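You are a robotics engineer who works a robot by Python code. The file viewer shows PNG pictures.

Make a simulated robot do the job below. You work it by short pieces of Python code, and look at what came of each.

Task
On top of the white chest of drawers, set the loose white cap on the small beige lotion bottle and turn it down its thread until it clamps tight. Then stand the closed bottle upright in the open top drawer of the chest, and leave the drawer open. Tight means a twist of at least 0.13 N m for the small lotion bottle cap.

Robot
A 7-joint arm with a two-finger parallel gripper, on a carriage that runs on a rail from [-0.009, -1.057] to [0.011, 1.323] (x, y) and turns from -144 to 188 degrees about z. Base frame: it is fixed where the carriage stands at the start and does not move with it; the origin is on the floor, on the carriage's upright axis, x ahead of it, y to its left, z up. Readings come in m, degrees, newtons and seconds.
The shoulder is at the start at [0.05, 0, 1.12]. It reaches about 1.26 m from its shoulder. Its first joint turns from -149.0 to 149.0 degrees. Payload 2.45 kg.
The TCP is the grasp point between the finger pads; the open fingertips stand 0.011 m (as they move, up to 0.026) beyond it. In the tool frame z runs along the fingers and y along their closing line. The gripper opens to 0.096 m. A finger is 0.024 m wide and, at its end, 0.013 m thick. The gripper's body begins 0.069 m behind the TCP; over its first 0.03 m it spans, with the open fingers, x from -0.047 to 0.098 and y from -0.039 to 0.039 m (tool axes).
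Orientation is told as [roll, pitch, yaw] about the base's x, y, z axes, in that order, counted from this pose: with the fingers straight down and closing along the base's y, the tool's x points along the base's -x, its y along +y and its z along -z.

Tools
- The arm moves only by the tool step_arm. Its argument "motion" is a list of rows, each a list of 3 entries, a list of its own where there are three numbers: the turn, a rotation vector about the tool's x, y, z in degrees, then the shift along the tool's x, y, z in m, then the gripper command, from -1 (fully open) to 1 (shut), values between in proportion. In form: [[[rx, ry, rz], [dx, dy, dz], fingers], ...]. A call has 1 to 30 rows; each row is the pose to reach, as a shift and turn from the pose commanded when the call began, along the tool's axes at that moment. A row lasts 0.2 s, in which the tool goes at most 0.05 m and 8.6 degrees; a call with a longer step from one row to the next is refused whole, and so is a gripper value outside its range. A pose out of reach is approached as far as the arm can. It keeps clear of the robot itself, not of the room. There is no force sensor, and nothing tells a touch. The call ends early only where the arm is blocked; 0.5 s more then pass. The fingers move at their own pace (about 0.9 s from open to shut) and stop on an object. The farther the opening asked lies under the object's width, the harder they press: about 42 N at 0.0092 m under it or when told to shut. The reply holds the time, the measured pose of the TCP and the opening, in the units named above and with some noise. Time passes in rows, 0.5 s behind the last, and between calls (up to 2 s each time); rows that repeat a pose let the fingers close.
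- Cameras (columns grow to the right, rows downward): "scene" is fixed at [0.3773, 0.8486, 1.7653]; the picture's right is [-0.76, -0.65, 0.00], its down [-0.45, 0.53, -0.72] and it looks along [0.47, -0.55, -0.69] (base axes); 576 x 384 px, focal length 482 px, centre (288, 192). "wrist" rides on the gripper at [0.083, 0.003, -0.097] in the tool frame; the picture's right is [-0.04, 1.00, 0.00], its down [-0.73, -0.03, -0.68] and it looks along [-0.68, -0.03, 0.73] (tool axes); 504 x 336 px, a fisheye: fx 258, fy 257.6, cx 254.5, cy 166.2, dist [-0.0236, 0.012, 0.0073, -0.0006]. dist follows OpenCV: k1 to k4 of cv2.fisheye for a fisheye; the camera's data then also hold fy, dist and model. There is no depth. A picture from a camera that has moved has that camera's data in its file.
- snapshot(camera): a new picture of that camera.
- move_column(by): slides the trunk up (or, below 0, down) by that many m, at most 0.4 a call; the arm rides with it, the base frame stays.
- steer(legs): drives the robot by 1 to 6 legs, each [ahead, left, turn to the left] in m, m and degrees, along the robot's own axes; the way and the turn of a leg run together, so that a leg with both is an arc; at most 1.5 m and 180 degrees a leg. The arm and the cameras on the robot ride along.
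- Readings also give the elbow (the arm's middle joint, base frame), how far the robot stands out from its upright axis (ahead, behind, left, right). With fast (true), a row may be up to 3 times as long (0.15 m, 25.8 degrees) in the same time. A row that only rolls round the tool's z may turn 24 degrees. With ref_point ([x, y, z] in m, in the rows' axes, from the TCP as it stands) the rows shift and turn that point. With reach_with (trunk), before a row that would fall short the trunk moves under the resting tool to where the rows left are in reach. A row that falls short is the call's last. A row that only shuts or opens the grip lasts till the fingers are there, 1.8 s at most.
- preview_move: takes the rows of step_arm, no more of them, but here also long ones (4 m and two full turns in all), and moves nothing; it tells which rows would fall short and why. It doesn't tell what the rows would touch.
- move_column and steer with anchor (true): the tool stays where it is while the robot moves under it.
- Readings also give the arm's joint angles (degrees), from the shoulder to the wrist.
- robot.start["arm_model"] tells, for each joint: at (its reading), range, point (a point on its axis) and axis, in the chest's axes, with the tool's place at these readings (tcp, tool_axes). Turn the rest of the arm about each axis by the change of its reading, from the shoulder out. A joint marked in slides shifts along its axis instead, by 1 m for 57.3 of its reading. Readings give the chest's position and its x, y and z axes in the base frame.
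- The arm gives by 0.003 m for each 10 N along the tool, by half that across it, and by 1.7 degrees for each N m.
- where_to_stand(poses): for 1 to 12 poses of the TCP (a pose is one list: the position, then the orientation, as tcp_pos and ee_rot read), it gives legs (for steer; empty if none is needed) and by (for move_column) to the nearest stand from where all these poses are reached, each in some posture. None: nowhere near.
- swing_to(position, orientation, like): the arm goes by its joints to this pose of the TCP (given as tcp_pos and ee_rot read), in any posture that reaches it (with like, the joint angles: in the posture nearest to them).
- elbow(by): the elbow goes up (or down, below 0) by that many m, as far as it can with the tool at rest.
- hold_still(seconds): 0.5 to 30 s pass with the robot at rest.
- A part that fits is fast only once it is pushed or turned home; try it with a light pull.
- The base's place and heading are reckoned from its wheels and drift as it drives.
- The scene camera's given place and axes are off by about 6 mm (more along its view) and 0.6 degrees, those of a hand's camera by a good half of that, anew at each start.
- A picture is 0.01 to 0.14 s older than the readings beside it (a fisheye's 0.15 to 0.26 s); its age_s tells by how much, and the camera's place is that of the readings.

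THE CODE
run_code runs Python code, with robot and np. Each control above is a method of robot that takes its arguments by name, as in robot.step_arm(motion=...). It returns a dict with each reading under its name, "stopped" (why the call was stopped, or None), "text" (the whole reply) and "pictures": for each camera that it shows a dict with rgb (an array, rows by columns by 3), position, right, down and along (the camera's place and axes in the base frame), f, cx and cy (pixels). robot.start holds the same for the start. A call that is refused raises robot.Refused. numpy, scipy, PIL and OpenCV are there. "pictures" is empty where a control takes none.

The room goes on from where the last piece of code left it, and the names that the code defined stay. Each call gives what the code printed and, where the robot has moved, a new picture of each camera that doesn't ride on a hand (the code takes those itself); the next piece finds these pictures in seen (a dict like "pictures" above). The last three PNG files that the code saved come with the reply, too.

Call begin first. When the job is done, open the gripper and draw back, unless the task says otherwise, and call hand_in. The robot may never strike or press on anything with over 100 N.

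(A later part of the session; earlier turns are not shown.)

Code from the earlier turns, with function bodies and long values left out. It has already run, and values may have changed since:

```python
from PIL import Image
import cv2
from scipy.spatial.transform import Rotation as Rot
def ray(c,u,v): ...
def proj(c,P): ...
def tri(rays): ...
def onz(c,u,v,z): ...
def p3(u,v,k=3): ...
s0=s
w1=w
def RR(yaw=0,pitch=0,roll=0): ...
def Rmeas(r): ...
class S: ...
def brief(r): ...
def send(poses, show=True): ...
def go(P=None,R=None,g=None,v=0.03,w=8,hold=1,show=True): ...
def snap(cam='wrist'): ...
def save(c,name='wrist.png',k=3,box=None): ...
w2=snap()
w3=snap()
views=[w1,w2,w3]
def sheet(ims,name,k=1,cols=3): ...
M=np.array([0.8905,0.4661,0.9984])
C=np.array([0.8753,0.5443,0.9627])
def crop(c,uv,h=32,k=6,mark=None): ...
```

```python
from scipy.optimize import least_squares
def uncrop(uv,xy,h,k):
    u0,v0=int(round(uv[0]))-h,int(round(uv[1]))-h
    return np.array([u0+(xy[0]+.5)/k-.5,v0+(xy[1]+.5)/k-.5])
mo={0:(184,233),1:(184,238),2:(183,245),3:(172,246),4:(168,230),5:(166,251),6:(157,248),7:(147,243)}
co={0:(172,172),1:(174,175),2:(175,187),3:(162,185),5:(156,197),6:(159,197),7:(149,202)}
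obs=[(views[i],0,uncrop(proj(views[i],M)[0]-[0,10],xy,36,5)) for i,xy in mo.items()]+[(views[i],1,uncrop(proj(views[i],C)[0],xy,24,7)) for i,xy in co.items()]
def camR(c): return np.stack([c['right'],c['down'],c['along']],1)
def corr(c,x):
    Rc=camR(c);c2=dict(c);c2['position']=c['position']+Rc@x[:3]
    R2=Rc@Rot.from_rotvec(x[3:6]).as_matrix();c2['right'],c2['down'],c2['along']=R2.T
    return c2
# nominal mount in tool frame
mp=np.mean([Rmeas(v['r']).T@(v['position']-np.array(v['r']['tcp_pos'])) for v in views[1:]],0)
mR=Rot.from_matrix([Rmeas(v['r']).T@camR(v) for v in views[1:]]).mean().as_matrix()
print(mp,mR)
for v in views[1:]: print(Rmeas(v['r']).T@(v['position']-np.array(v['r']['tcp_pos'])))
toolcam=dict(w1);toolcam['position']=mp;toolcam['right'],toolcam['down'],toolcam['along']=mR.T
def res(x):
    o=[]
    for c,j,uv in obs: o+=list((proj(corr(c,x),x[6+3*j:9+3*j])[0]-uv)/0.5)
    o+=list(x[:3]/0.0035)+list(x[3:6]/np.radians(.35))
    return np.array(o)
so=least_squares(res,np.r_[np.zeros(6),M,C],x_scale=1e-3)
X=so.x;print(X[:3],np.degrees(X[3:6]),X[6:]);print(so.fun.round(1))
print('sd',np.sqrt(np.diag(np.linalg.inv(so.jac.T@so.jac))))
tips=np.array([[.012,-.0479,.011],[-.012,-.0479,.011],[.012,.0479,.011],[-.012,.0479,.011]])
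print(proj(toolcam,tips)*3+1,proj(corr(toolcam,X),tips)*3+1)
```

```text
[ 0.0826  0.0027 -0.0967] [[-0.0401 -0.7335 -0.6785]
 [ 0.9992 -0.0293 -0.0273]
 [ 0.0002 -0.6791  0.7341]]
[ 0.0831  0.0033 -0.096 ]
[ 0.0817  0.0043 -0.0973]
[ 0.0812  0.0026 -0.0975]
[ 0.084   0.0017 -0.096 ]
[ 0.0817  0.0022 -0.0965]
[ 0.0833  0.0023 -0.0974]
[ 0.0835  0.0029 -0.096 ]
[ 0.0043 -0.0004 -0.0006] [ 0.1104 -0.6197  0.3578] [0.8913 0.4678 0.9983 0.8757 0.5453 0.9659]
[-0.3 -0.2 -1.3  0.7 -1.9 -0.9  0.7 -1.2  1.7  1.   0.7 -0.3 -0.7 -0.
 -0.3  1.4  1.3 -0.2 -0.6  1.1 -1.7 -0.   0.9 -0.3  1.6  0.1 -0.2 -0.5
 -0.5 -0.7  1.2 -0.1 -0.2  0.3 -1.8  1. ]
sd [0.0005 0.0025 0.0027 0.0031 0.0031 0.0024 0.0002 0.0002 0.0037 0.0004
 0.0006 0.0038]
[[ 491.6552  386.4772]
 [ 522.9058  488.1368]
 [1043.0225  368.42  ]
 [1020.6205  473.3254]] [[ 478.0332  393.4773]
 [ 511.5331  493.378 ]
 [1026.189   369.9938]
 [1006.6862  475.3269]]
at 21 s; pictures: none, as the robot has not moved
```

```python
for v in views[1:]:
    Rt=camR(v)@mR.T
    print('cam-cmd',(v['position']-Rt@mp-v['cmdP'])*1000,'tcp-cmd',(np.array(v['r']['tcp_pos'])-v['cmdP'])*1000,'rot',Rot.from_matrix(Rt@v['cmdR'].T).as_rotvec(degrees=True))
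for i in range(3):
    r=robot.snapshot(camera='wrist');print(r['text'],r['pictures']['wrist']['position'],r['pictures']['wrist']['right'])
    r=robot.hold_still(seconds=1);print(r['tcp_pos'],r['ee_rot'])
# fit with commanded poses
def cmdcam(v):
    c=dict(v);c['position']=v['cmdP']+v['cmdR']@mp;c['right'],c['down'],c['along']=(v['cmdR']@mR).T;return c
def tcpcam(v):
    c=dict(v);R=Rmeas(v['r']);c['position']=np.array(v['r']['tcp_pos'])+R@mp;c['right'],c['down'],c['along']=(R@mR).T;return c
for f in (cmdcam,tcpcam,lambda c:c):
    ob=[(f(c),j,uv) for c,j,uv in obs if 'cmdP' in c]
    def res2(x):
        o=[]
        for c,j,uv in ob: o+=list((proj(corr(c,x),x[6+3*j:9+3*j])[0]-uv)/0.5)
        o+=list(x[:3]/0.0035)+list(x[3:6]/np.radians(.35))
        return np.array(o)
    s2=least_squares(res2,X,x_scale=1e-3);print(s2.cost,s2.x[:3],np.degrees(s2.x[3:6]),s2.x[6:])
```

```text
cam-cmd [0.0126 2.6614 1.0083] tcp-cmd [0.4 2.2 1.6] rot [ 0.0016 -0.0504 -0.141 ]
cam-cmd [ 2.0031  3.1297 -0.1193] tcp-cmd [ 0.9  1.6 -0.9] rot [-0.0352 -0.1005 -0.0527]
cam-cmd [1.0722 0.3193 0.0584] tcp-cmd [-0.4  0.6 -0.8] rot [-0.0426 -0.0213 -0.1185]
cam-cmd [0.5987 1.2415 0.4184] tcp-cmd [2.2 0.8 1. ] rot [-0.1089  0.0477  0.1043]
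cam-cmd [ 1.0772 -0.1859 -0.6749] tcp-cmd [ 0.1 -0.4 -0.4] rot [-0.0836  0.0252  0.1501]
cam-cmd [ 0.3026 -0.7015  0.4014] tcp-cmd [-0.2  0.1 -0.2] rot [-0.0836  0.0801  0.0739]
cam-cmd [-0.0686 -0.4531 -0.5741] tcp-cmd [-0.4  0.5  0.2] rot [-0.0811 -0.0175 -0.016 ]
taken [0.9359 0.4006 1.1412] [-0.7913 -0.6114  0.0005]
[0.8847, 0.4665, 1.0452] [0.0, 0.0, 129.9]
taken [0.9359 0.4005 1.1412] [-0.792  -0.6105  0.0005]
[0.8847, 0.4664, 1.0452] [0.0, 0.0, 129.9]
taken [0.9359 0.4004 1.1412] [-0.792  -0.6105  0.0005]
[0.8847, 0.4665, 1.0452] [0.0, 0.0, 129.9]
12.650506090535513 [ 0.0021 -0.0018 -0.0017] [-0.2488  0.5282 -0.0823] [0.8903 0.4679 0.9976 0.8728 0.5459 0.9659]
31.731090415676906 [ 0.0029 -0.0008 -0.0007] [ 0.1701 -0.0116  0.113 ] [0.8907 0.468  0.9974 0.8738 0.5462 0.9645]
14.347772965479182 [ 0.0047 -0.0001 -0.0003] [ 0.0205 -0.7239  0.3334] [0.8912 0.4677 0.9996 0.8758 0.5446 0.9677]
at 24 s; pictures: scene
```

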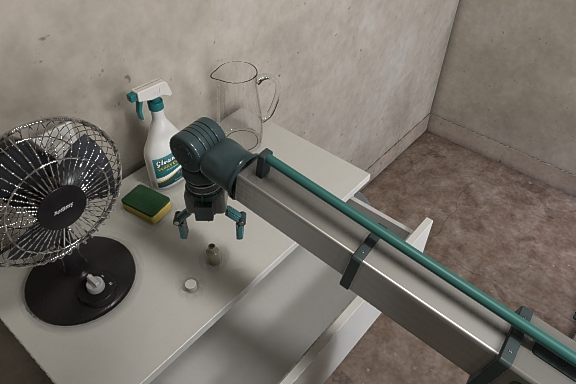

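```python
def G(w): return float(np.clip(1-2*w/0.096,-1,1))
go([0.874,0.546,1.045],RR(90),g=G(0.05),hold=3)
go([0.874,0.546,1.015],hold=3);c90=snap()
go(R=RR(45),hold=3);c45=snap()
go([0.874,0.546,1.025],RR(0),hold=3);c0=snap()
go(R=RR(-45),hold=3);cm45=snap()
sheet([v['rgb'] for v in (c90,c45,c0,cm45)],'sheet.png',cols=2,k=2)
```

```text
t 25.4 tcp [0.8741, 0.5477, 1.0434] rot [0.1, 0.2, 90.2] w 0.0503 q [-9.5, 99.6, 11.0, 11.0, -0.2, -99.7, -80.8] chestz 1.1202 | cmd [0.874 0.546 1.045]  
t 26.5 tcp [0.8745, 0.549, 1.0151] rot [0.1, 0.2, 90.3] w 0.0503 q [-9.5, 97.7, 10.9, 10.9, -0.2, -97.8, -80.8] chestz 1.1202 | cmd [0.874 0.546 1.015]  
t 28.4 tcp [0.8754, 0.5479, 1.0162] rot [0.1, 0.2, 44.9] w 0.0503 q [-9.5, 97.7, 10.9, 10.9, -0.1, -97.8, -35.5] chestz 1.1202 | cmd [0.874 0.546 1.015]  
t 30.3 tcp [0.8733, 0.5456, 1.0257] rot [0.1, 0.2, 0.1] w 0.0503 q [-9.4, 98.3, 10.9, 10.9, 0.0, -98.5, 9.3] chestz 1.1202 | cmd [0.874 0.546 1.025]  
t 32.2 tcp [0.8739, 0.5465, 1.0237] rot [-0.1, 0.2, -45.2] w 0.0503 q [-9.4, 98.2, 10.9, 10.9, 0.1, -98.4, 54.5] chestz 1.1202 | cmd [0.874 0.546 1.025]
at 32 s; pictures: scene
```

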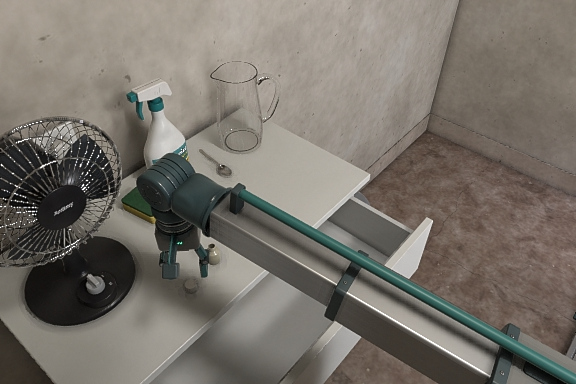

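View /workdir/runs/start0/sheet.png

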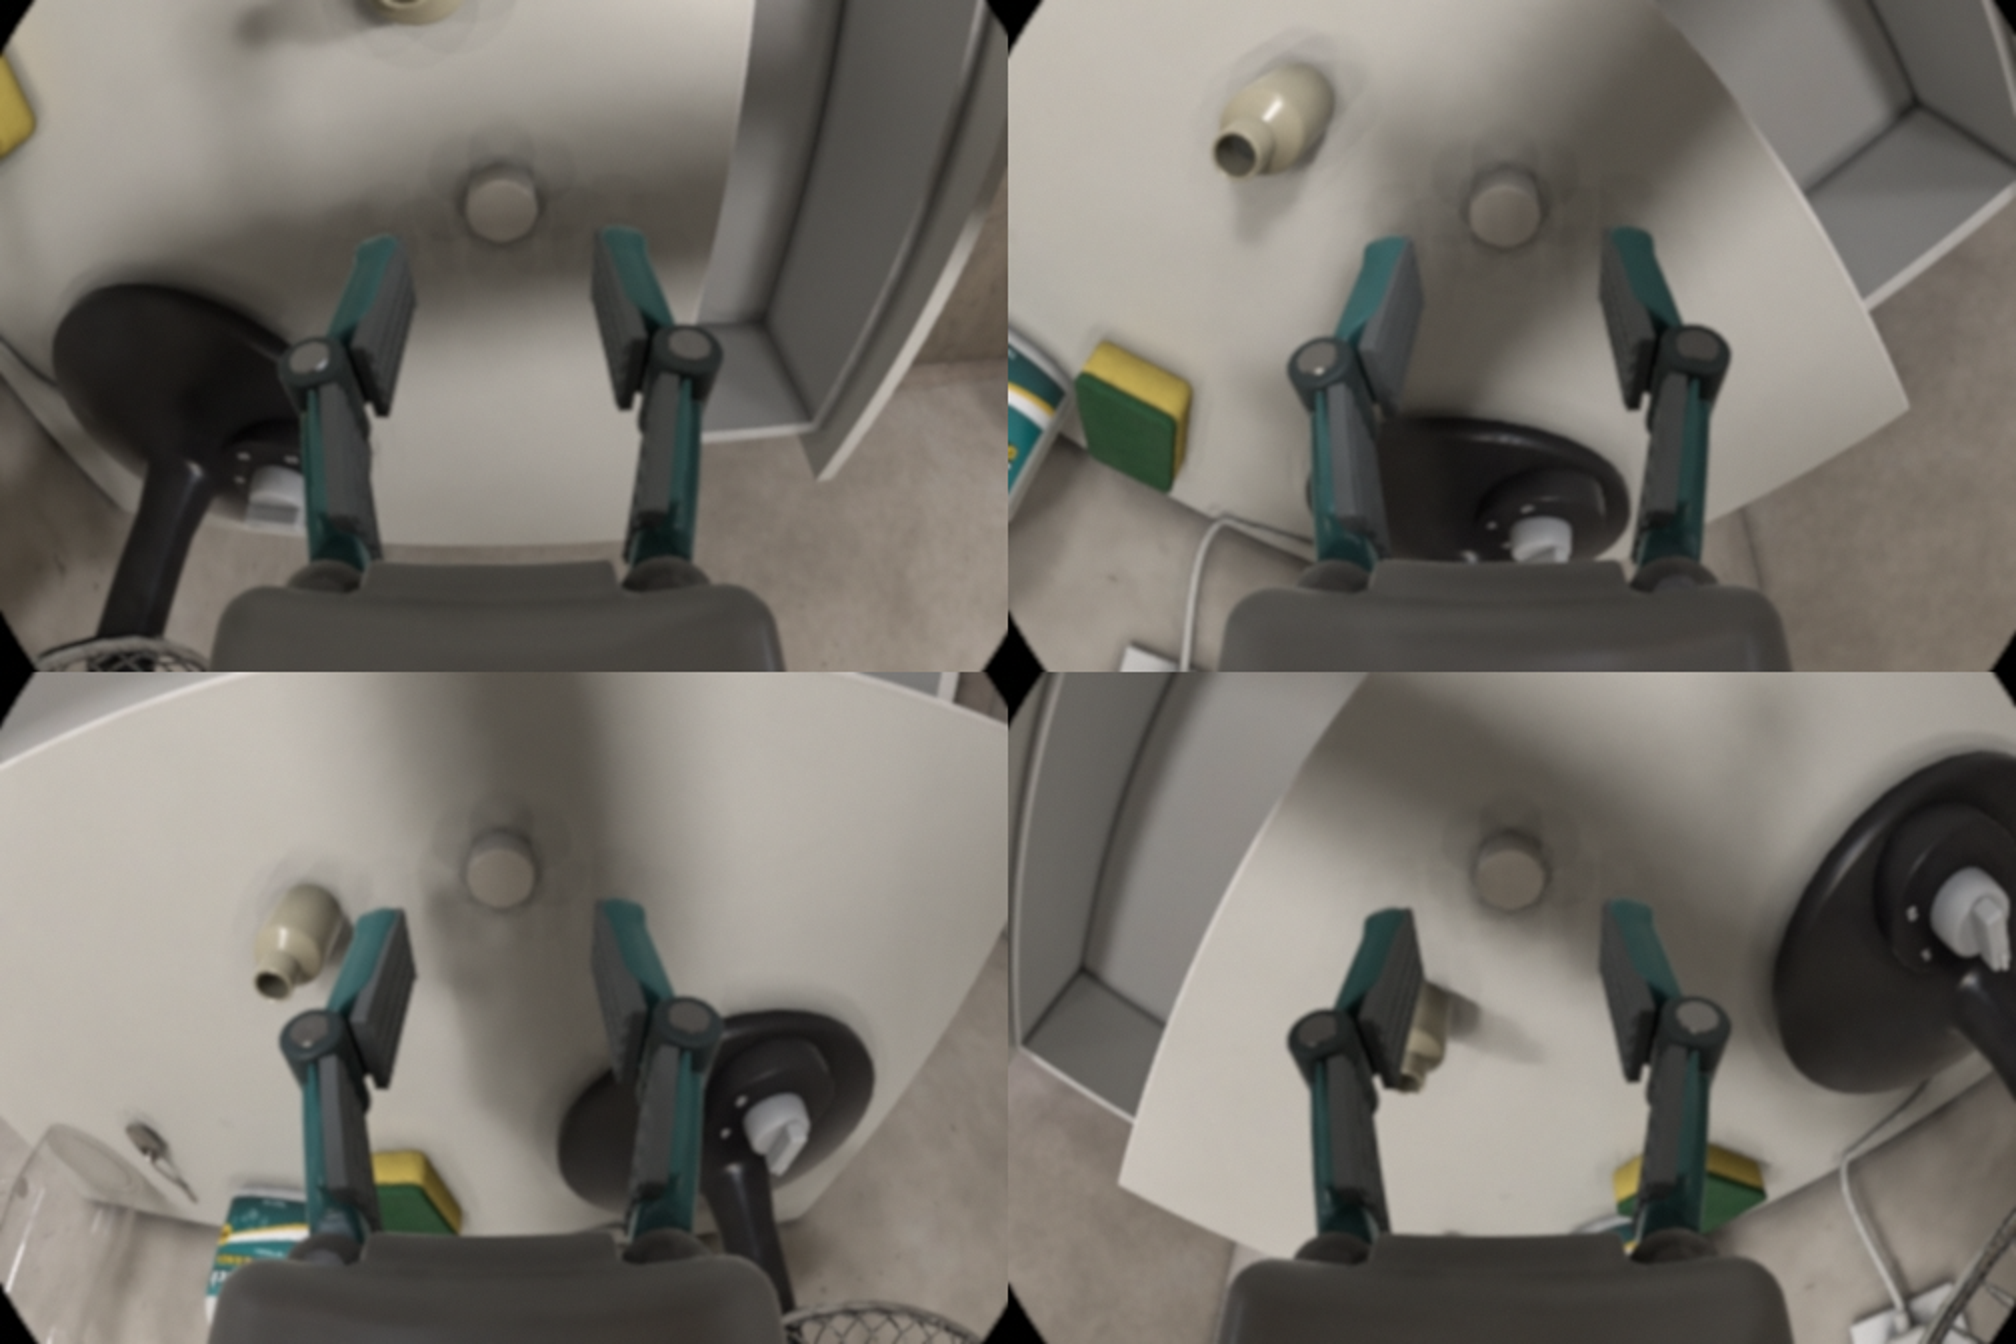

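```python
from scipy.ndimage import map_coordinates, gaussian_filter
def gray(c,sig=0.6): 
    return gaussian_filter(c['rgb'].astype(float)@np.array([.5,.35,.15]),sig)
th=np.linspace(0,2*np.pi,48,endpoint=False)
def circ(P,r,t=th): return np.array(P)+r*np.stack([np.cos(t),np.sin(t),0*t],1)
def edges(c,cam,P,r,sign=-1,rng=4):
    g=gray(c);a=proj(cam,circ(P,r));b=proj(cam,circ(P,r,th+0.01));t=b-a;t/=np.linalg.norm(t,axis=1)[:,None]
    n=np.stack([t[:,1],-t[:,0]],1);cc=a.mean(0);n*=np.sign(((a-cc)*n).sum(1))[:,None]
    ss=np.arange(-rng,rng+.01,.1);pts=a[:,None]+ss[None,:,None]*n[:,None]
    val=map_coordinates(g,[pts[...,1],pts[...,0]],order=3,mode='nearest')
    d=sign*np.gradient(gaussian_filter(val,(0,4)),axis=1);i=d.argmax(1)
    ok=(i>2)&(i<len(ss)-3)
    return a+ss[i][:,None]*n,n,ok
def bestcam(v):
    a=cmdcam(v);c=dict(v);c['position']=(a['position']+v['position'])/2
    c['right'],c['down'],c['along']=Rot.from_matrix([camR(a),camR(v)]).mean().as_matrix().T
    return c
capviews=[views[i] for i in (1,2,3,6,7)]+[c90,c45,c0,cm45]
mviews=[(views[i],uncrop(proj(views[i],M)[0]-[0,10],xy,36,5)) for i,xy in mo.items() if i>0]+[(c45,np.array(p3(1237-1008,155,2))),(c0,np.array(p3(272,983-672,2)))]
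x=np.r_[0.003,0,0,0,0,0,0.8905,0.468,0.998,0.874,0.546,0.966,0.012]
allv=list({id(v):v for v in capviews+[m[0] for m in mviews]}.values())
def vc(v,x):
    i=[id(a) for a in allv].index(id(v));c=corr(bestcam(v),x);c['position']=c['position']+x[13+3*i:16+3*i];return c
x=np.r_[x,np.zeros(3*len(allv))]
for it in range(3):
    E=[edges(v,vc(v,x),x[9:12],x[12],rng=4 if it==0 else 2.5) for v in capviews]
    def res(x):
        o=[]
        for v,(e,n,ok) in zip(capviews,E): o+=list((((proj(vc(v,x),circ(x[9:12],x[12]))-e)*n).sum(1)*ok)/0.8)
        for v,uv in mviews: o+=list((proj(vc(v,x),x[6:9])[0]-uv)/0.6)
        return np.r_[o,x[:3]/0.0035,x[3:6]/np.radians(.35),x[13:]/0.0005]
    so=least_squares(res,x,x_scale=1e-3,loss='soft_l1');x=so.x
print(so.cost,x[:3],np.degrees(x[3:6]),x[6:13]);print(x[13:].reshape(-1,3)*1000)
X=x.copy()
sheet([crop(v,proj(vc(v,x),x[9:12])[0],h=28,k=6,mark=np.r_[proj(vc(v,x),circ(x[9:12],x[12])),proj(vc(v,x),circ(x[9:12]-[0,0,.015],x[12]))[::2]]) for v in capviews[1:]],'sheet.png',cols=4)
```

```text
46.33326881455298 [0.0025 0.0002 0.0001] [0.0058 0.0781 0.2561] [0.8909 0.4679 0.9999 0.8745 0.5446 0.9687 0.0111]
[[ 0.1753 -0.1885  0.045 ]
 [ 0.3331  0.0947  0.1836]
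 [-0.5097  0.4118  0.0944]
 [-0.1866 -0.3382  0.0737]
 [ 0.0956 -0.1191  0.1097]
 [ 0.124   0.6547 -0.0188]
 [ 0.0807  0.1548  0.0543]
 [ 0.1179 -0.2197 -0.1387]
 [-0.6488 -0.7869 -0.1979]
 [ 0.3209  0.4836 -0.0798]
 [-0.21   -0.1109 -0.1332]]
at 32 s; pictures: sheet.png
```

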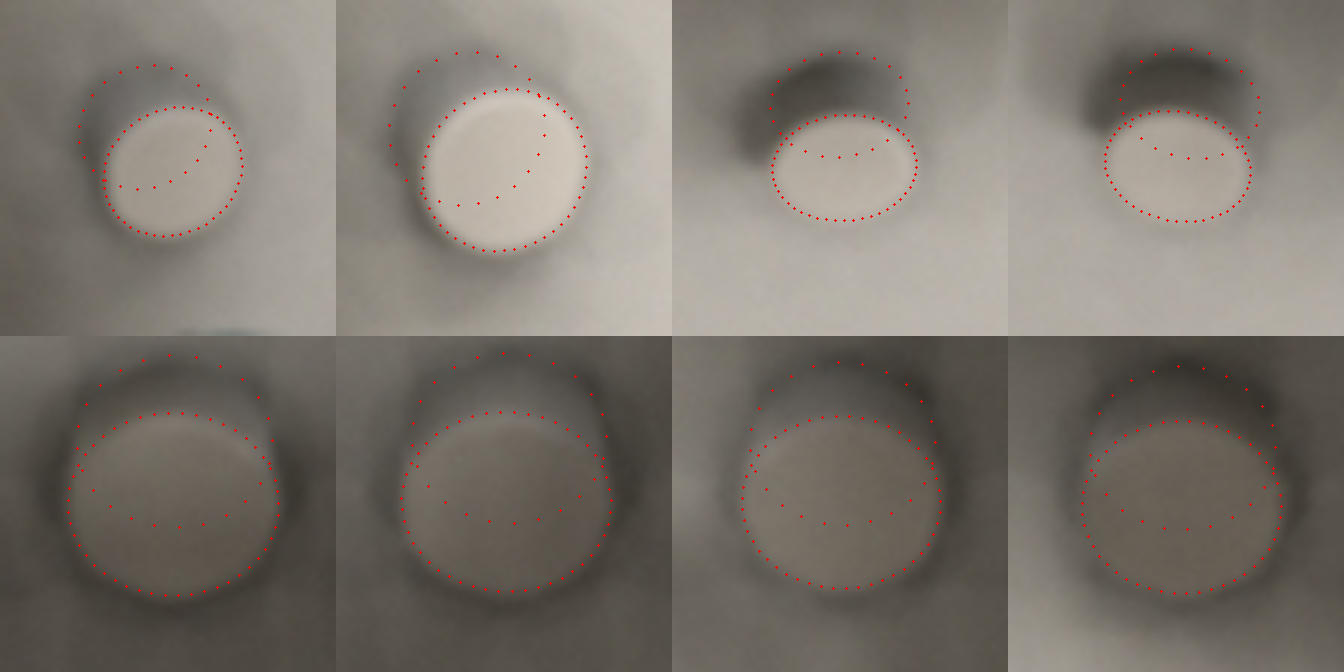

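```python
go([0.874,0.545,1.035],RR(0),g=G(0.022),hold=4);f22=snap()
save(f22,k=8,box=(190,70,320,220))
tc=corr(toolcam,X)
for z in (0.011,0.02,0.025):
    print(z,((proj(tc,np.array([[.012,-.011,z],[-.012,-.011,z],[.012,.011,z],[-.012,.011,z]]))-[190,70]+.5)*8-.5).round().tolist())
def toolx(u,v,xx):
    o,d=ray(tc,u,v);return o+d*(xx-o[0])/d[0]
def tooly(u,v,yy):
    o,d=ray(tc,u,v);return o+d*(yy-o[1])/d[1]
print(toolx(*p3(467,407),.012),toolx(*p3(499,508),-.012),toolx(*p3(1040,386),.012),toolx(*p3(1018,490),-.012))
print(toolx(*p3(401,238,2),.012),toolx(*p3(416,300,2),-.012),toolx(*p3(597,230,2),.012),toolx(*p3(591,292,2),-.012))
```

```text
t 34.3 tcp [0.8732, 0.5456, 1.0371] rot [0.1, 0.1, -0.2] w 0.0224 q [-9.4, 99.1, 11.0, 11.0, 0.0, -99.2, 9.4] chestz 1.1202 | cmd [0.874 0.545 1.035]  
0.011 [[302.0, 437.0], [339.0, 724.0], [654.0, 423.0], [655.0, 713.0]]
0.02 [[313.0, 363.0], [347.0, 643.0], [647.0, 349.0], [648.0, 632.0]]
0.025 [[319.0, 325.0], [351.0, 601.0], [643.0, 312.0], [645.0, 590.0]]
[ 0.012  -0.048   0.0051] [-0.012  -0.0488  0.0055] [0.012  0.0482 0.0048] [-0.012   0.0486  0.0056]
[ 0.012  -0.0261  0.0178] [-0.012  -0.0262  0.0211] [0.012  0.0255 0.0178] [-0.012   0.0257  0.0219]
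at 34 s; pictures: scene, wrist.png
```

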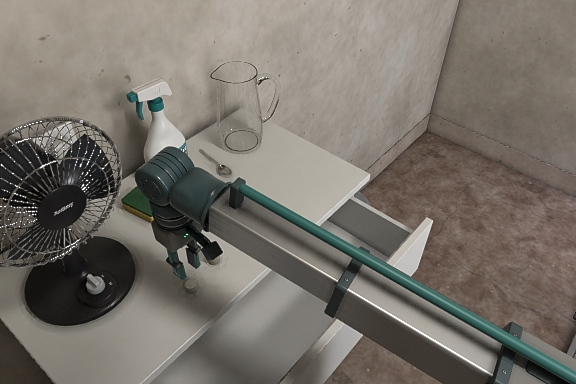

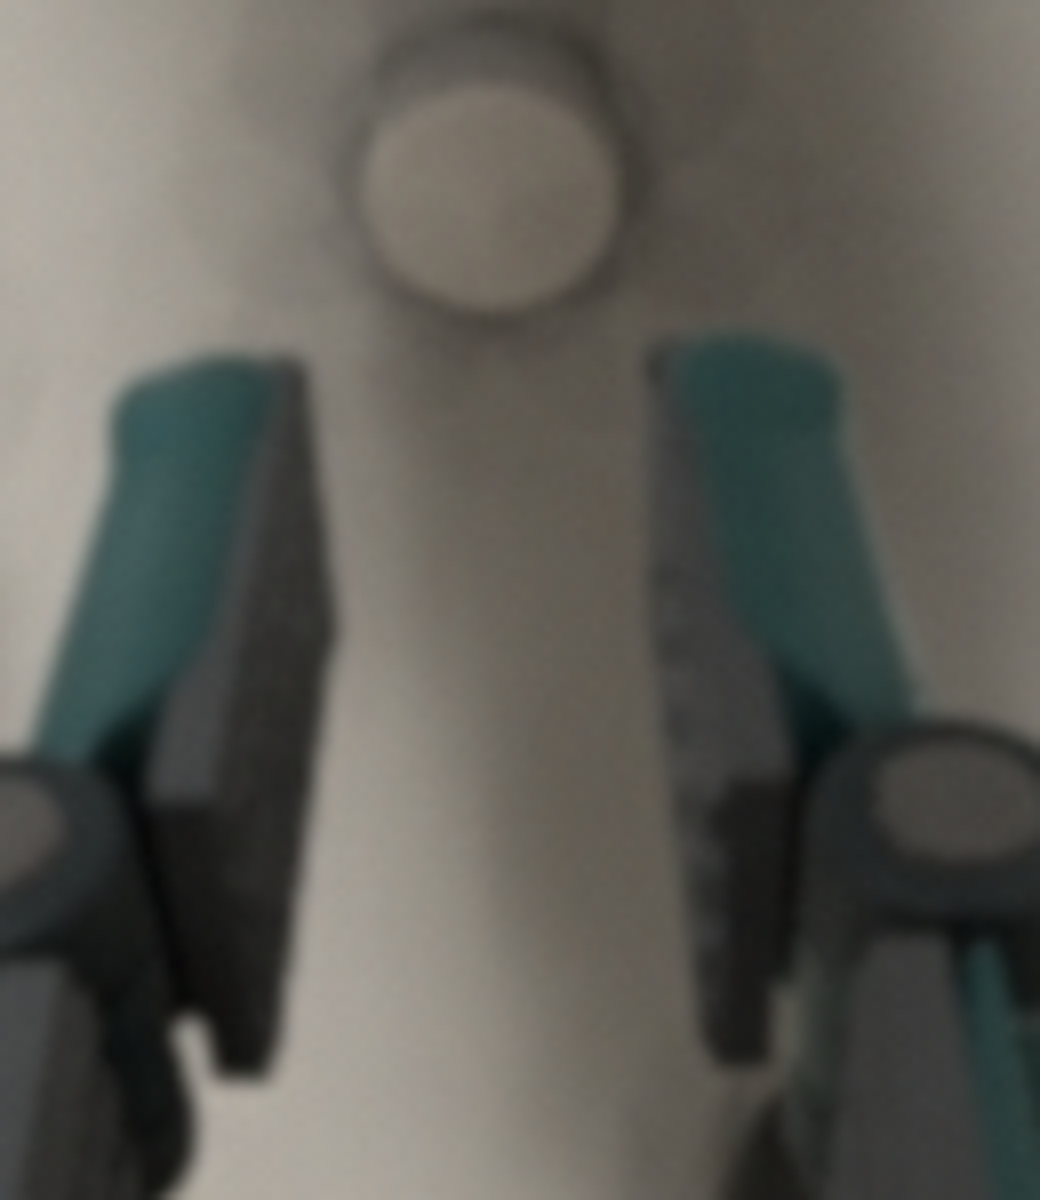

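```python
M=X[6:9].copy();C=X[9:12].copy()
def ov(v,cam,circles,cen,h=45,k=8,gain=1.0):
    vv=dict(v);vv['rgb']=np.clip(v['rgb']*gain,0,255).astype(np.uint8)
    return crop(vv,proj(cam,cen)[0],h=h,k=k,mark=np.concatenate([proj(cam,circ(P,r)) for P,r in circles]) if circles else None)
cs=[(M,0.008),(M-[0,0,.009],.008),(M-[0,0,.017],.0145),(M-[0,0,.046],.0145)]
sheet([ov(v,vc(v,X),c_,M-[0,0,.02],h=40,k=6) for c_ in (cs,None) for v in (c45,c0,views[6])],'sheet.png',cols=3)
```

```text
at 34 s; pictures: sheet.png
```

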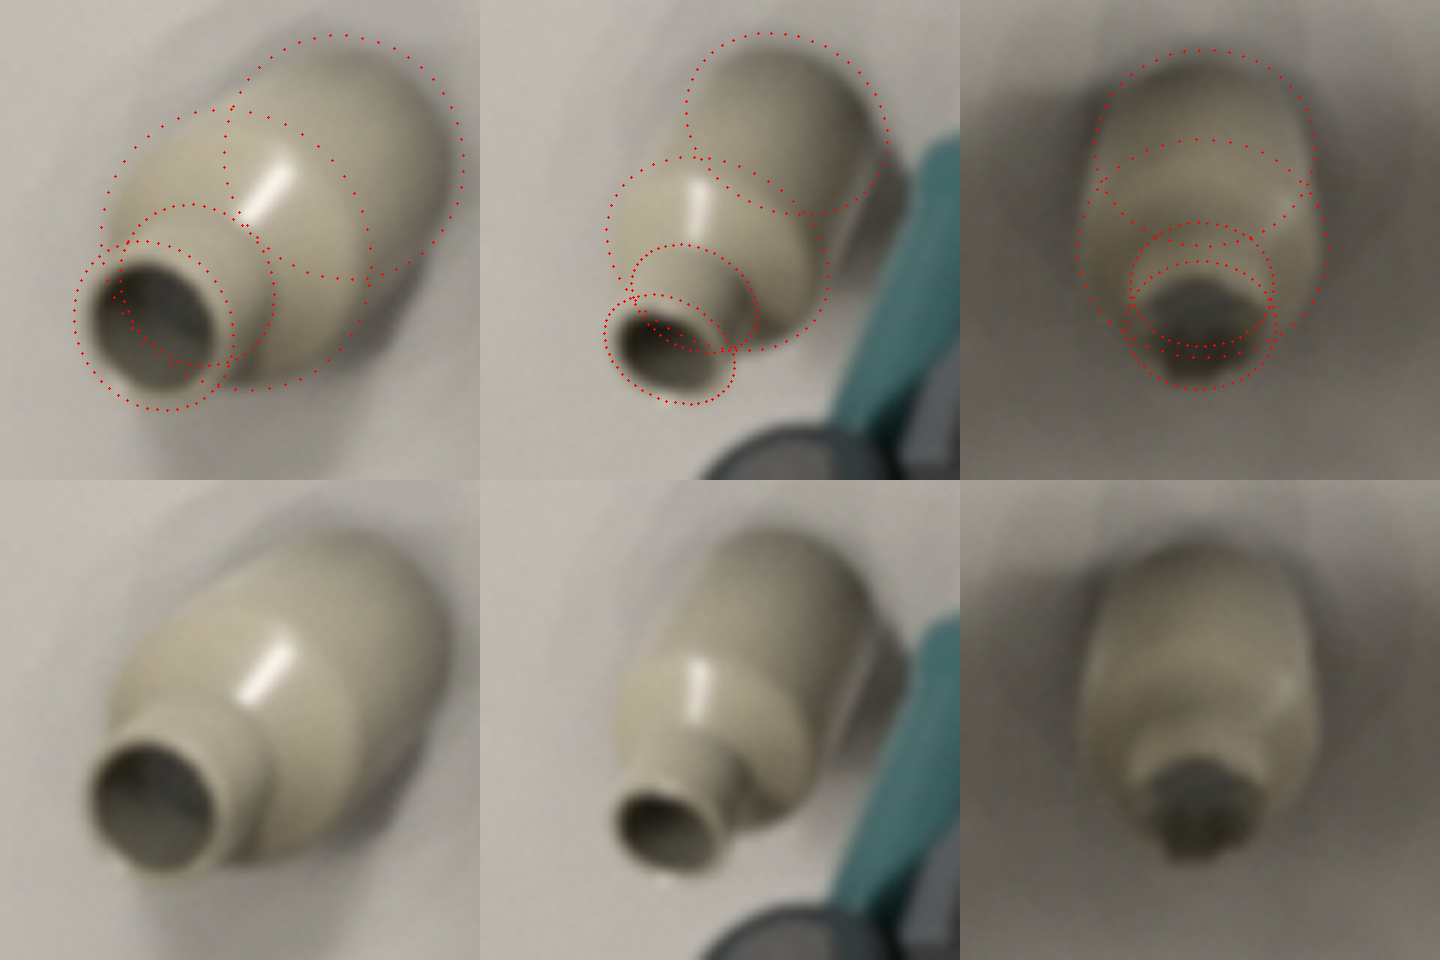

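```python
go([0.8743,0.545,1.035],RR(90),g=G(0.042),hold=2)
go([0.8743,0.545,0.995],v=0.015,hold=1)
go([0.8743,0.545,0.980],v=0.005,hold=2);a1=snap()
for wd in (0.034,0.028,0.024,0.020):
    go(g=G(wd),hold=1)
a2=snap()
def zoom(vs,name='sheet.png',box=(180,50,330,200),k=4,gain=1.5,cols=None):
    sheet([np.clip(v['rgb'][box[1]:box[3],box[0]:box[2]]*gain,0,255).astype(np.uint8) for v in vs],name,k=k,cols=cols or len(vs))
zoom([a1,a2])
```

```text
t 37.3 tcp [0.8746, 0.546, 1.0343] rot [0.1, 0.1, 89.9] w 0.0427 q [-9.4, 99.0, 11.0, 11.0, -0.1, -99.0, -80.7] chestz 1.1202 | cmd [0.8743 0.545  1.035 ]  
t 38.3 tcp [0.877, 0.5448, 0.9938] rot [0.1, 0.1, 89.9] w 0.0427 q [-9.3, 96.2, 10.9, 10.9, -0.1, -96.3, -80.7] chestz 1.1202 | cmd [0.8743 0.545  0.995 ]  
t 39.6 tcp [0.8745, 0.5471, 0.9812] rot [0.0, 0.1, 89.9] w 0.0427 q [-9.4, 95.3, 10.8, 10.8, -0.1, -95.4, -80.6] chestz 1.1202 | cmd [0.8743 0.545  0.98  ]  
t 40.6 tcp [0.8745, 0.5472, 0.9812] rot [0.0, 0.1, 89.9] w 0.0347 q [-9.4, 95.3, 10.8, 10.8, -0.1, -95.3, -80.6] chestz 1.1202 | cmd [0.8743 0.545  0.98  ]  
t 41.4 tcp [0.8744, 0.5472, 0.9812] rot [0.0, 0.1, 89.9] w 0.0283 q [-9.4, 95.3, 10.8, 10.8, -0.1, -95.3, -80.6] chestz 1.1202 | cmd [0.8743 0.545  0.98  ]  
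t 42.2 tcp [0.8744, 0.5472, 0.9812] rot [0.0, 0.1, 89.9] w 0.0245 q [-9.4, 95.3, 10.8, 10.8, -0.1, -95.3, -80.6] chestz 1.1202 | cmd [0.8743 0.545  0.98  ]  
t 43.0 tcp [0.8745, 0.5472, 0.9812] rot [0.0, 0.1, 89.9] w 0.0219 q [-9.4, 95.3, 10.8, 10.8, -0.1, -95.3, -80.6] chestz 1.1202 | cmd [0.8743 0.545  0.98  ]
at 43 s; pictures: scene, sheet.png
```

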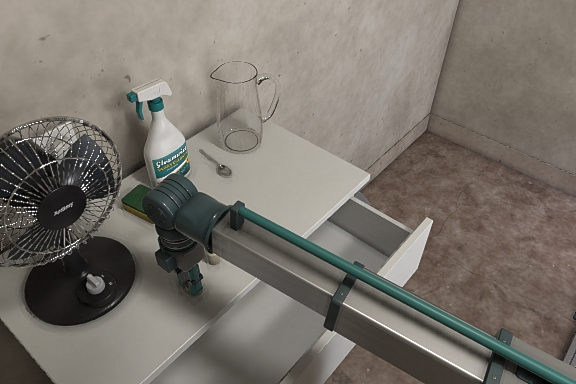

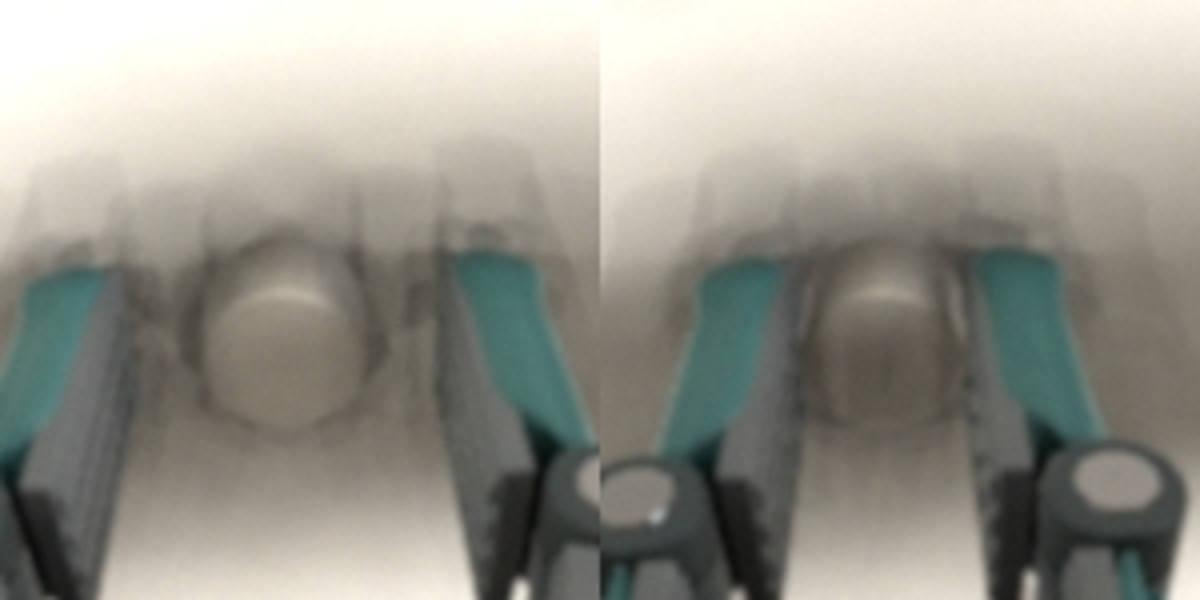

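```python
go(g=G(0.028),hold=1,show=False);go(g=G(0.040),hold=1)
go([0.8743,0.545,0.9795],RR(0),hold=3);a3=snap()
for wd in (0.030,0.024,0.020):
    go(g=G(wd),hold=1)
a4=snap()
go(g=1.0,hold=3);a5=snap()
zoom([a3,a4,a5])
```

```text
t 44.6 tcp [0.8745, 0.5472, 0.9812] rot [0.0, 0.1, 89.9] w 0.0396 q [-9.4, 95.3, 10.8, 10.8, -0.1, -95.3, -80.6] chestz 1.1202 | cmd [0.8743 0.545  0.98  ]  
t 47.7 tcp [0.8745, 0.5464, 0.979] rot [-0.1, 0.1, 0.3] w 0.0396 q [-9.4, 95.2, 10.8, 10.8, -0.1, -95.3, 9.2] chestz 1.1202 | cmd [0.8743 0.545  0.9795]  
t 48.7 tcp [0.8745, 0.5464, 0.979] rot [-0.1, 0.1, 0.3] w 0.0298 q [-9.4, 95.2, 10.8, 10.8, -0.1, -95.3, 9.1] chestz 1.1202 | cmd [0.8743 0.545  0.9795]  
t 49.5 tcp [0.8745, 0.5464, 0.979] rot [-0.1, 0.1, 0.3] w 0.0235 q [-9.4, 95.2, 10.8, 10.8, -0.1, -95.3, 9.1] chestz 1.1202 | cmd [0.8743 0.545  0.9795]  
t 50.1 tcp [0.8745, 0.5464, 0.979] rot [-0.1, 0.1, 0.3] w 0.0226 q [-9.4, 95.2, 10.8, 10.8, -0.1, -95.3, 9.1] chestz 1.1202 | cmd [0.8743 0.545  0.9795]  
t 51.7 tcp [0.8745, 0.5464, 0.979] rot [-0.1, 0.1, 0.3] w 0.0226 q [-9.4, 95.2, 10.8, 10.8, -0.1, -95.3, 9.1] chestz 1.1202 | cmd [0.8743 0.545  0.9795]
at 52 s; pictures: scene, sheet.png
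```

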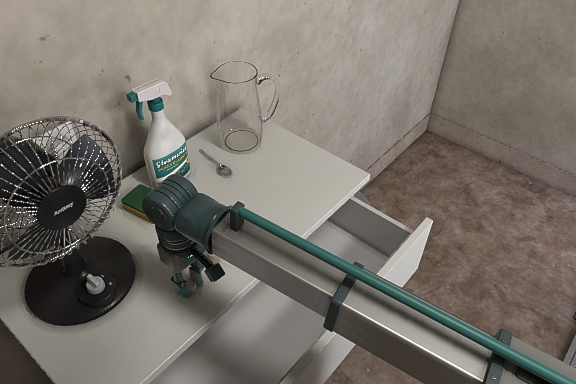

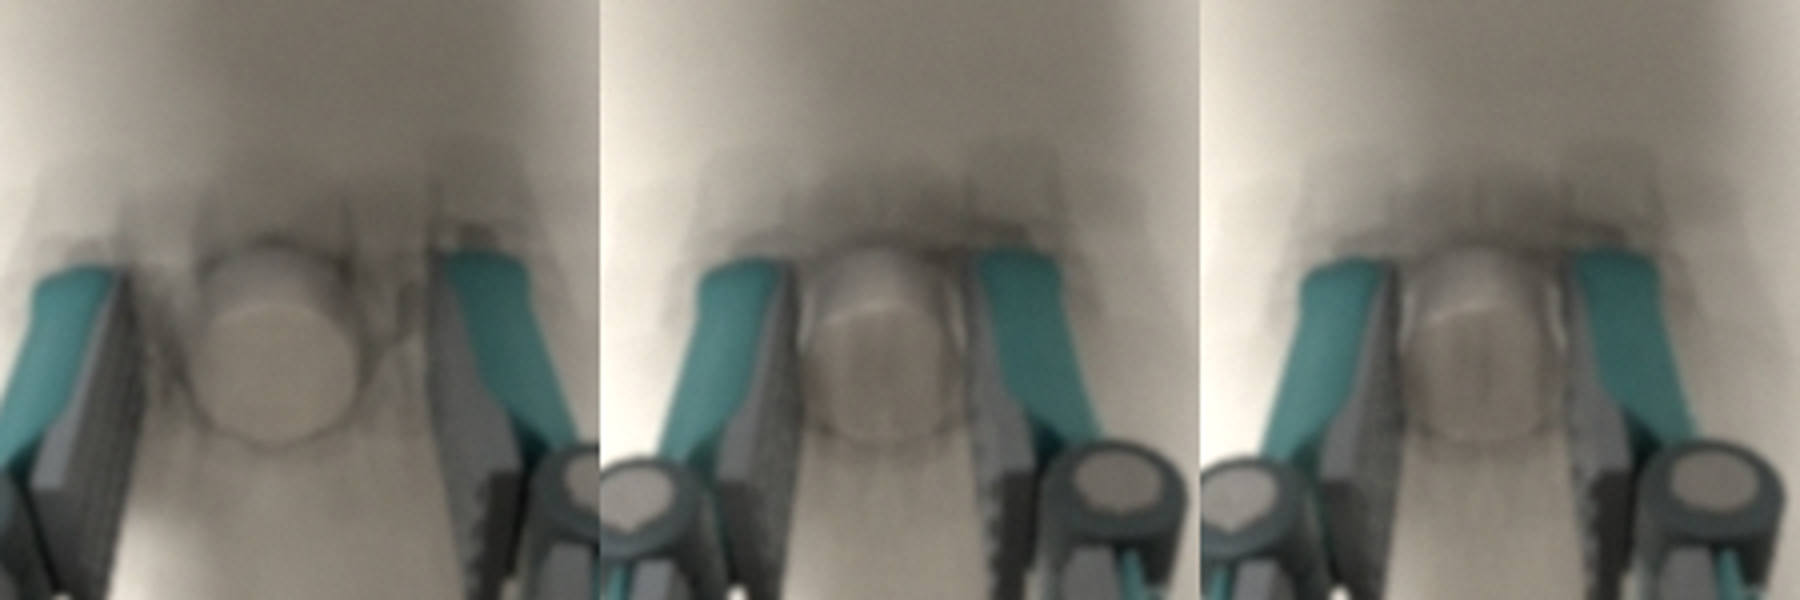

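```python
go([0.8743,0.545,0.99],v=0.005,hold=0,show=False)
go([0.8743,0.545,1.045],v=0.02,hold=1);h0=snap()
go([0.8909,0.4675,1.045],RR(130),hold=3);h1=snap();s1=snap('scene')
zoom([h0,h1],gain=1.3,k=5)
save(s1,'crop.png',k=12,box=(175,205,250,280))
```

```text
t 53.8 tcp [0.8751, 0.5462, 1.0455] rot [-0.1, 0.1, 0.3] w 0.0226 q [-9.4, 99.7, 11.0, 11.0, -0.1, -99.8, 9.1] chestz 1.1202 | cmd [0.8743 0.545  1.045 ]  
t 57.9 tcp [0.8912, 0.4671, 1.0446] rot [0.2, 0.0, 129.8] w 0.0226 q [-3.9, 99.5, 11.2, 11.2, -0.1, -99.7, -126.0] chestz 1.1202 | cmd [0.8909 0.4675 1.045 ]
at 58 s; pictures: scene, sheet.png, crop.png
```

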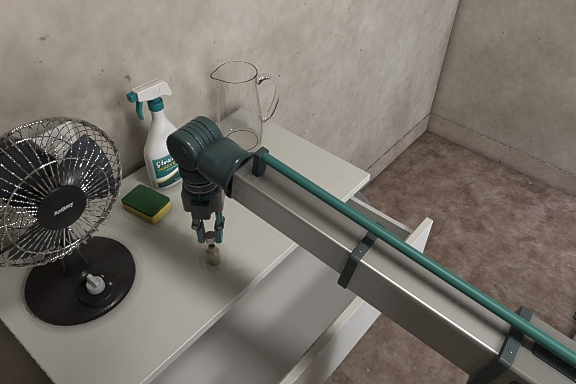

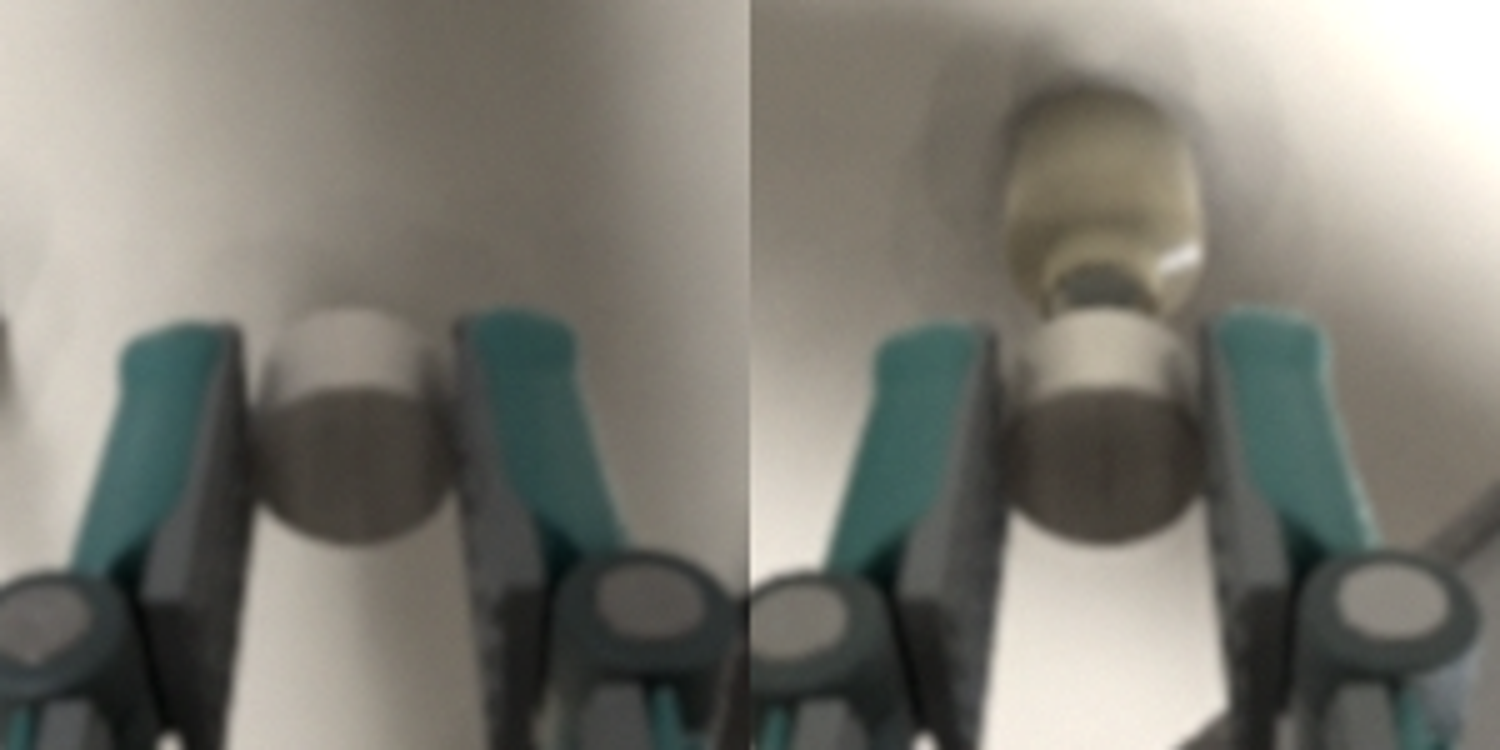

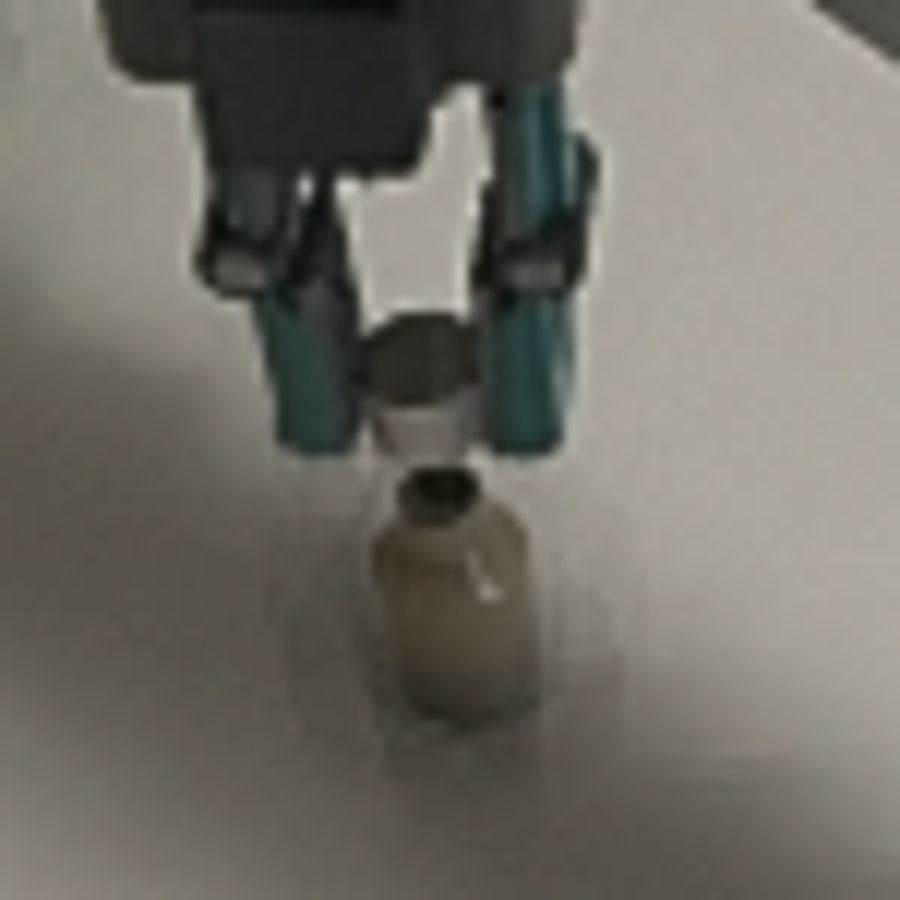

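```python
go([0.8909,0.4675,1.040],RR(70),hold=3);h2=snap()
go(R=RR(160),hold=3);h3=snap()
def bott(M): return [(M,0.0072),(M-[0,0,.017],.0135),(M-[0,0,.045],.0132)]
def ov2(v,M,zt=0.0108,gain=1.5,k=6,box=(205,55,300,175),cam=None):
    cam=cam or corr(bestcam(v),X)
    im=cv2.resize(np.clip(v['rgb'][box[1]:box[3],box[0]:box[2]]*gain,0,255).astype(np.uint8),None,fx=k,fy=k,interpolation=cv2.INTER_CUBIC)
    def dots(pp,col):
        for p in (pp-box[:2]+.5)*k-.5: cv2.circle(im,(int(round(p[0])),int(round(p[1]))),1,col,-1)
    for P,r in bott(M): dots(proj(cam,circ(P,r)),(255,0,0))
    for z in (zt,zt+.0145): dots(proj(tc,circ([0,0,z],.0113)),(0,0,255))
    return im
sheet([ov2(v,M) for v in (h1,h2,h3)],'sheet.png')
```

```text
t 60.2 tcp [0.8911, 0.4688, 1.0388] rot [0.1, 0.0, 70.1] w 0.0226 q [-3.9, 99.2, 11.2, 11.2, 0.1, -99.3, -66.3] chestz 1.1202 | cmd [0.8909 0.4675 1.04  ]  
t 63.3 tcp [0.8909, 0.4687, 1.0385] rot [-0.1, 0.1, 159.9] w 0.0226 q [-3.9, 99.2, 11.2, 11.2, 0.0, -99.1, -156.1] chestz 1.1202 | cmd [0.8909 0.4675 1.04  ]
at 63 s; pictures: scene, sheet.png
```

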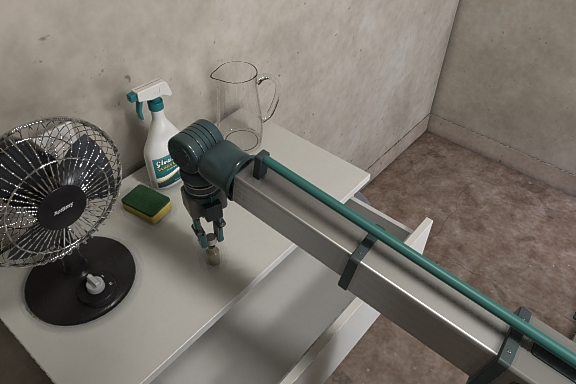

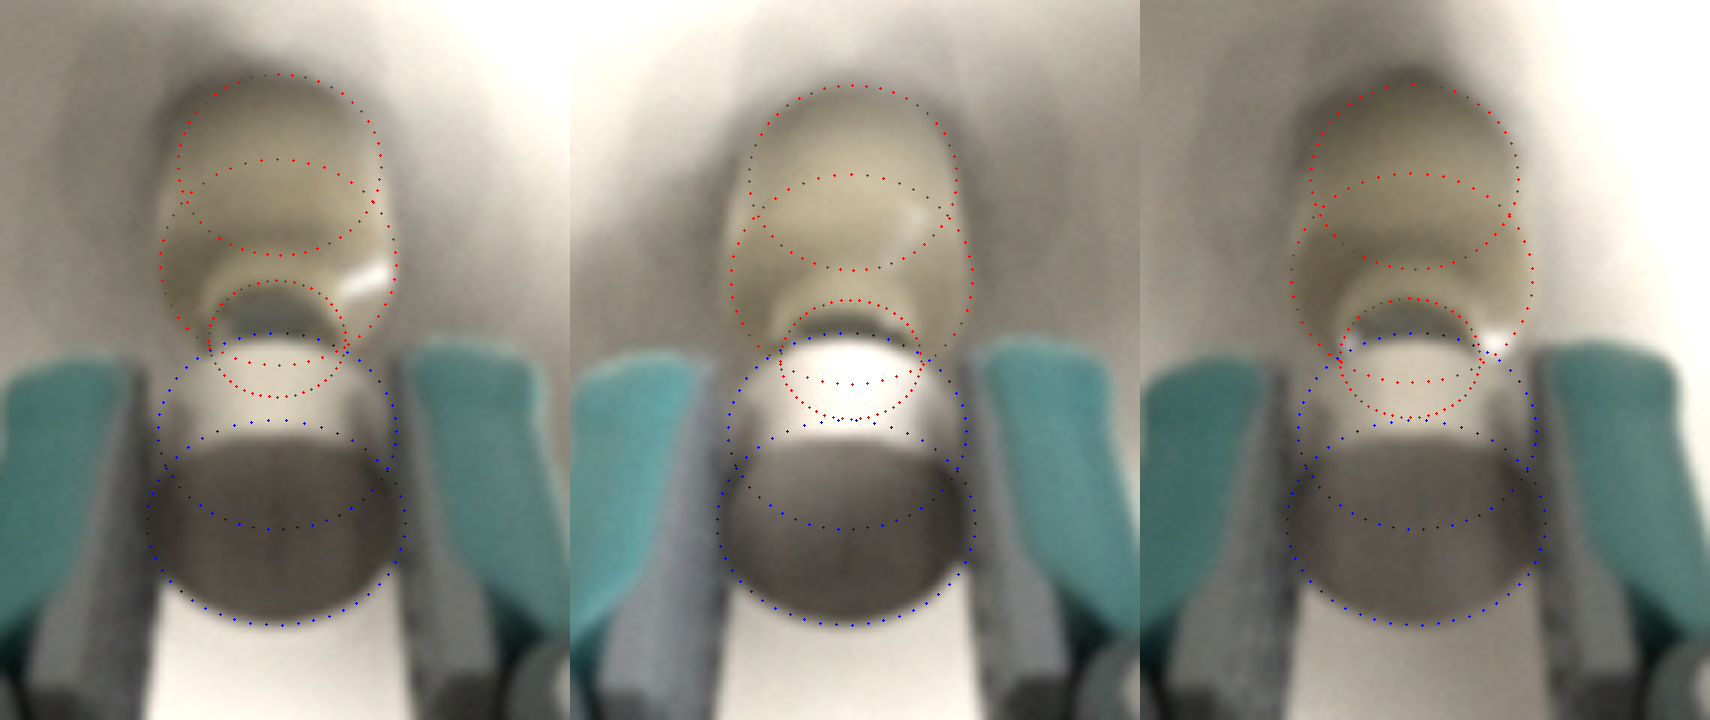

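```python
B=np.array([0.891,0.4679])
go([*B,1.031],RR(164),v=0.005,hold=2)
D=[]
for z in (1.027,1.025,1.023,1.021,1.019,1.017):
    r=go([*B,z],hold=1);D.append(snap())
    print('   cam-derived z',(D[-1]['position']-camR(D[-1])@mR.T@mp))
zoom(D,box=(205,55,300,175),k=5,cols=3)
```

```text
t 64.2 tcp [0.8904, 0.4681, 1.0303] rot [-0.2, 0.1, 163.9] w 0.0226 q [-3.9, 98.6, 11.1, 11.1, 0.0, -98.5, -160.0] chestz 1.1202 | cmd [0.891  0.4679 1.031 ]  
t 64.8 tcp [0.8904, 0.4677, 1.0266] rot [-0.2, 0.0, 163.9] w 0.0226 q [-3.9, 98.4, 11.1, 11.1, 0.0, -98.3, -160.1] chestz 1.1202 | cmd [0.891  0.4679 1.027 ]  
   cam-derived z [0.8916 0.4663 1.0278]
t 65.7 tcp [0.8907, 0.4698, 1.0246] rot [-0.2, 0.0, 163.9] w 0.0226 q [-3.9, 98.2, 11.1, 11.1, 0.0, -98.1, -160.0] chestz 1.1202 | cmd [0.891  0.4679 1.025 ]  
   cam-derived z [0.8919 0.4674 1.0237]
t 66.2 tcp [0.8915, 0.4684, 1.0228] rot [-0.2, 0.0, 163.9] w 0.0226 q [-3.9, 98.1, 11.1, 11.1, 0.0, -98.0, -160.0] chestz 1.1202 | cmd [0.891  0.4679 1.023 ]  
   cam-derived z [0.8927 0.4672 1.0216]
t 66.7 tcp [0.8916, 0.4685, 1.0209] rot [-0.2, 0.0, 163.9] w 0.0226 q [-4.0, 98.0, 11.1, 11.1, 0.0, -97.9, -159.9] chestz 1.1202 | cmd [0.891  0.4679 1.021 ]  
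   cam-derived z [0.8923 0.4672 1.0214]
t 67.5 tcp [0.89, 0.4693, 1.0197] rot [-0.2, 0.0, 163.9] w 0.0226 q [-4.0, 97.9, 11.1, 11.1, 0.0, -97.8, -160.0] chestz 1.1202 | cmd [0.891  0.4679 1.019 ]  
   cam-derived z [0.8898 0.468  1.0187]
t 68.1 tcp [0.8905, 0.4692, 1.0181] rot [-0.2, 0.1, 163.9] w 0.0226 q [-4.0, 97.8, 11.1, 11.1, 0.0, -97.7, -160.0] chestz 1.1202 | cmd [0.891  0.4679 1.017 ]  
   cam-derived z [0.8903 0.4689 1.0175]
at 68 s; pictures: scene, sheet.png
```

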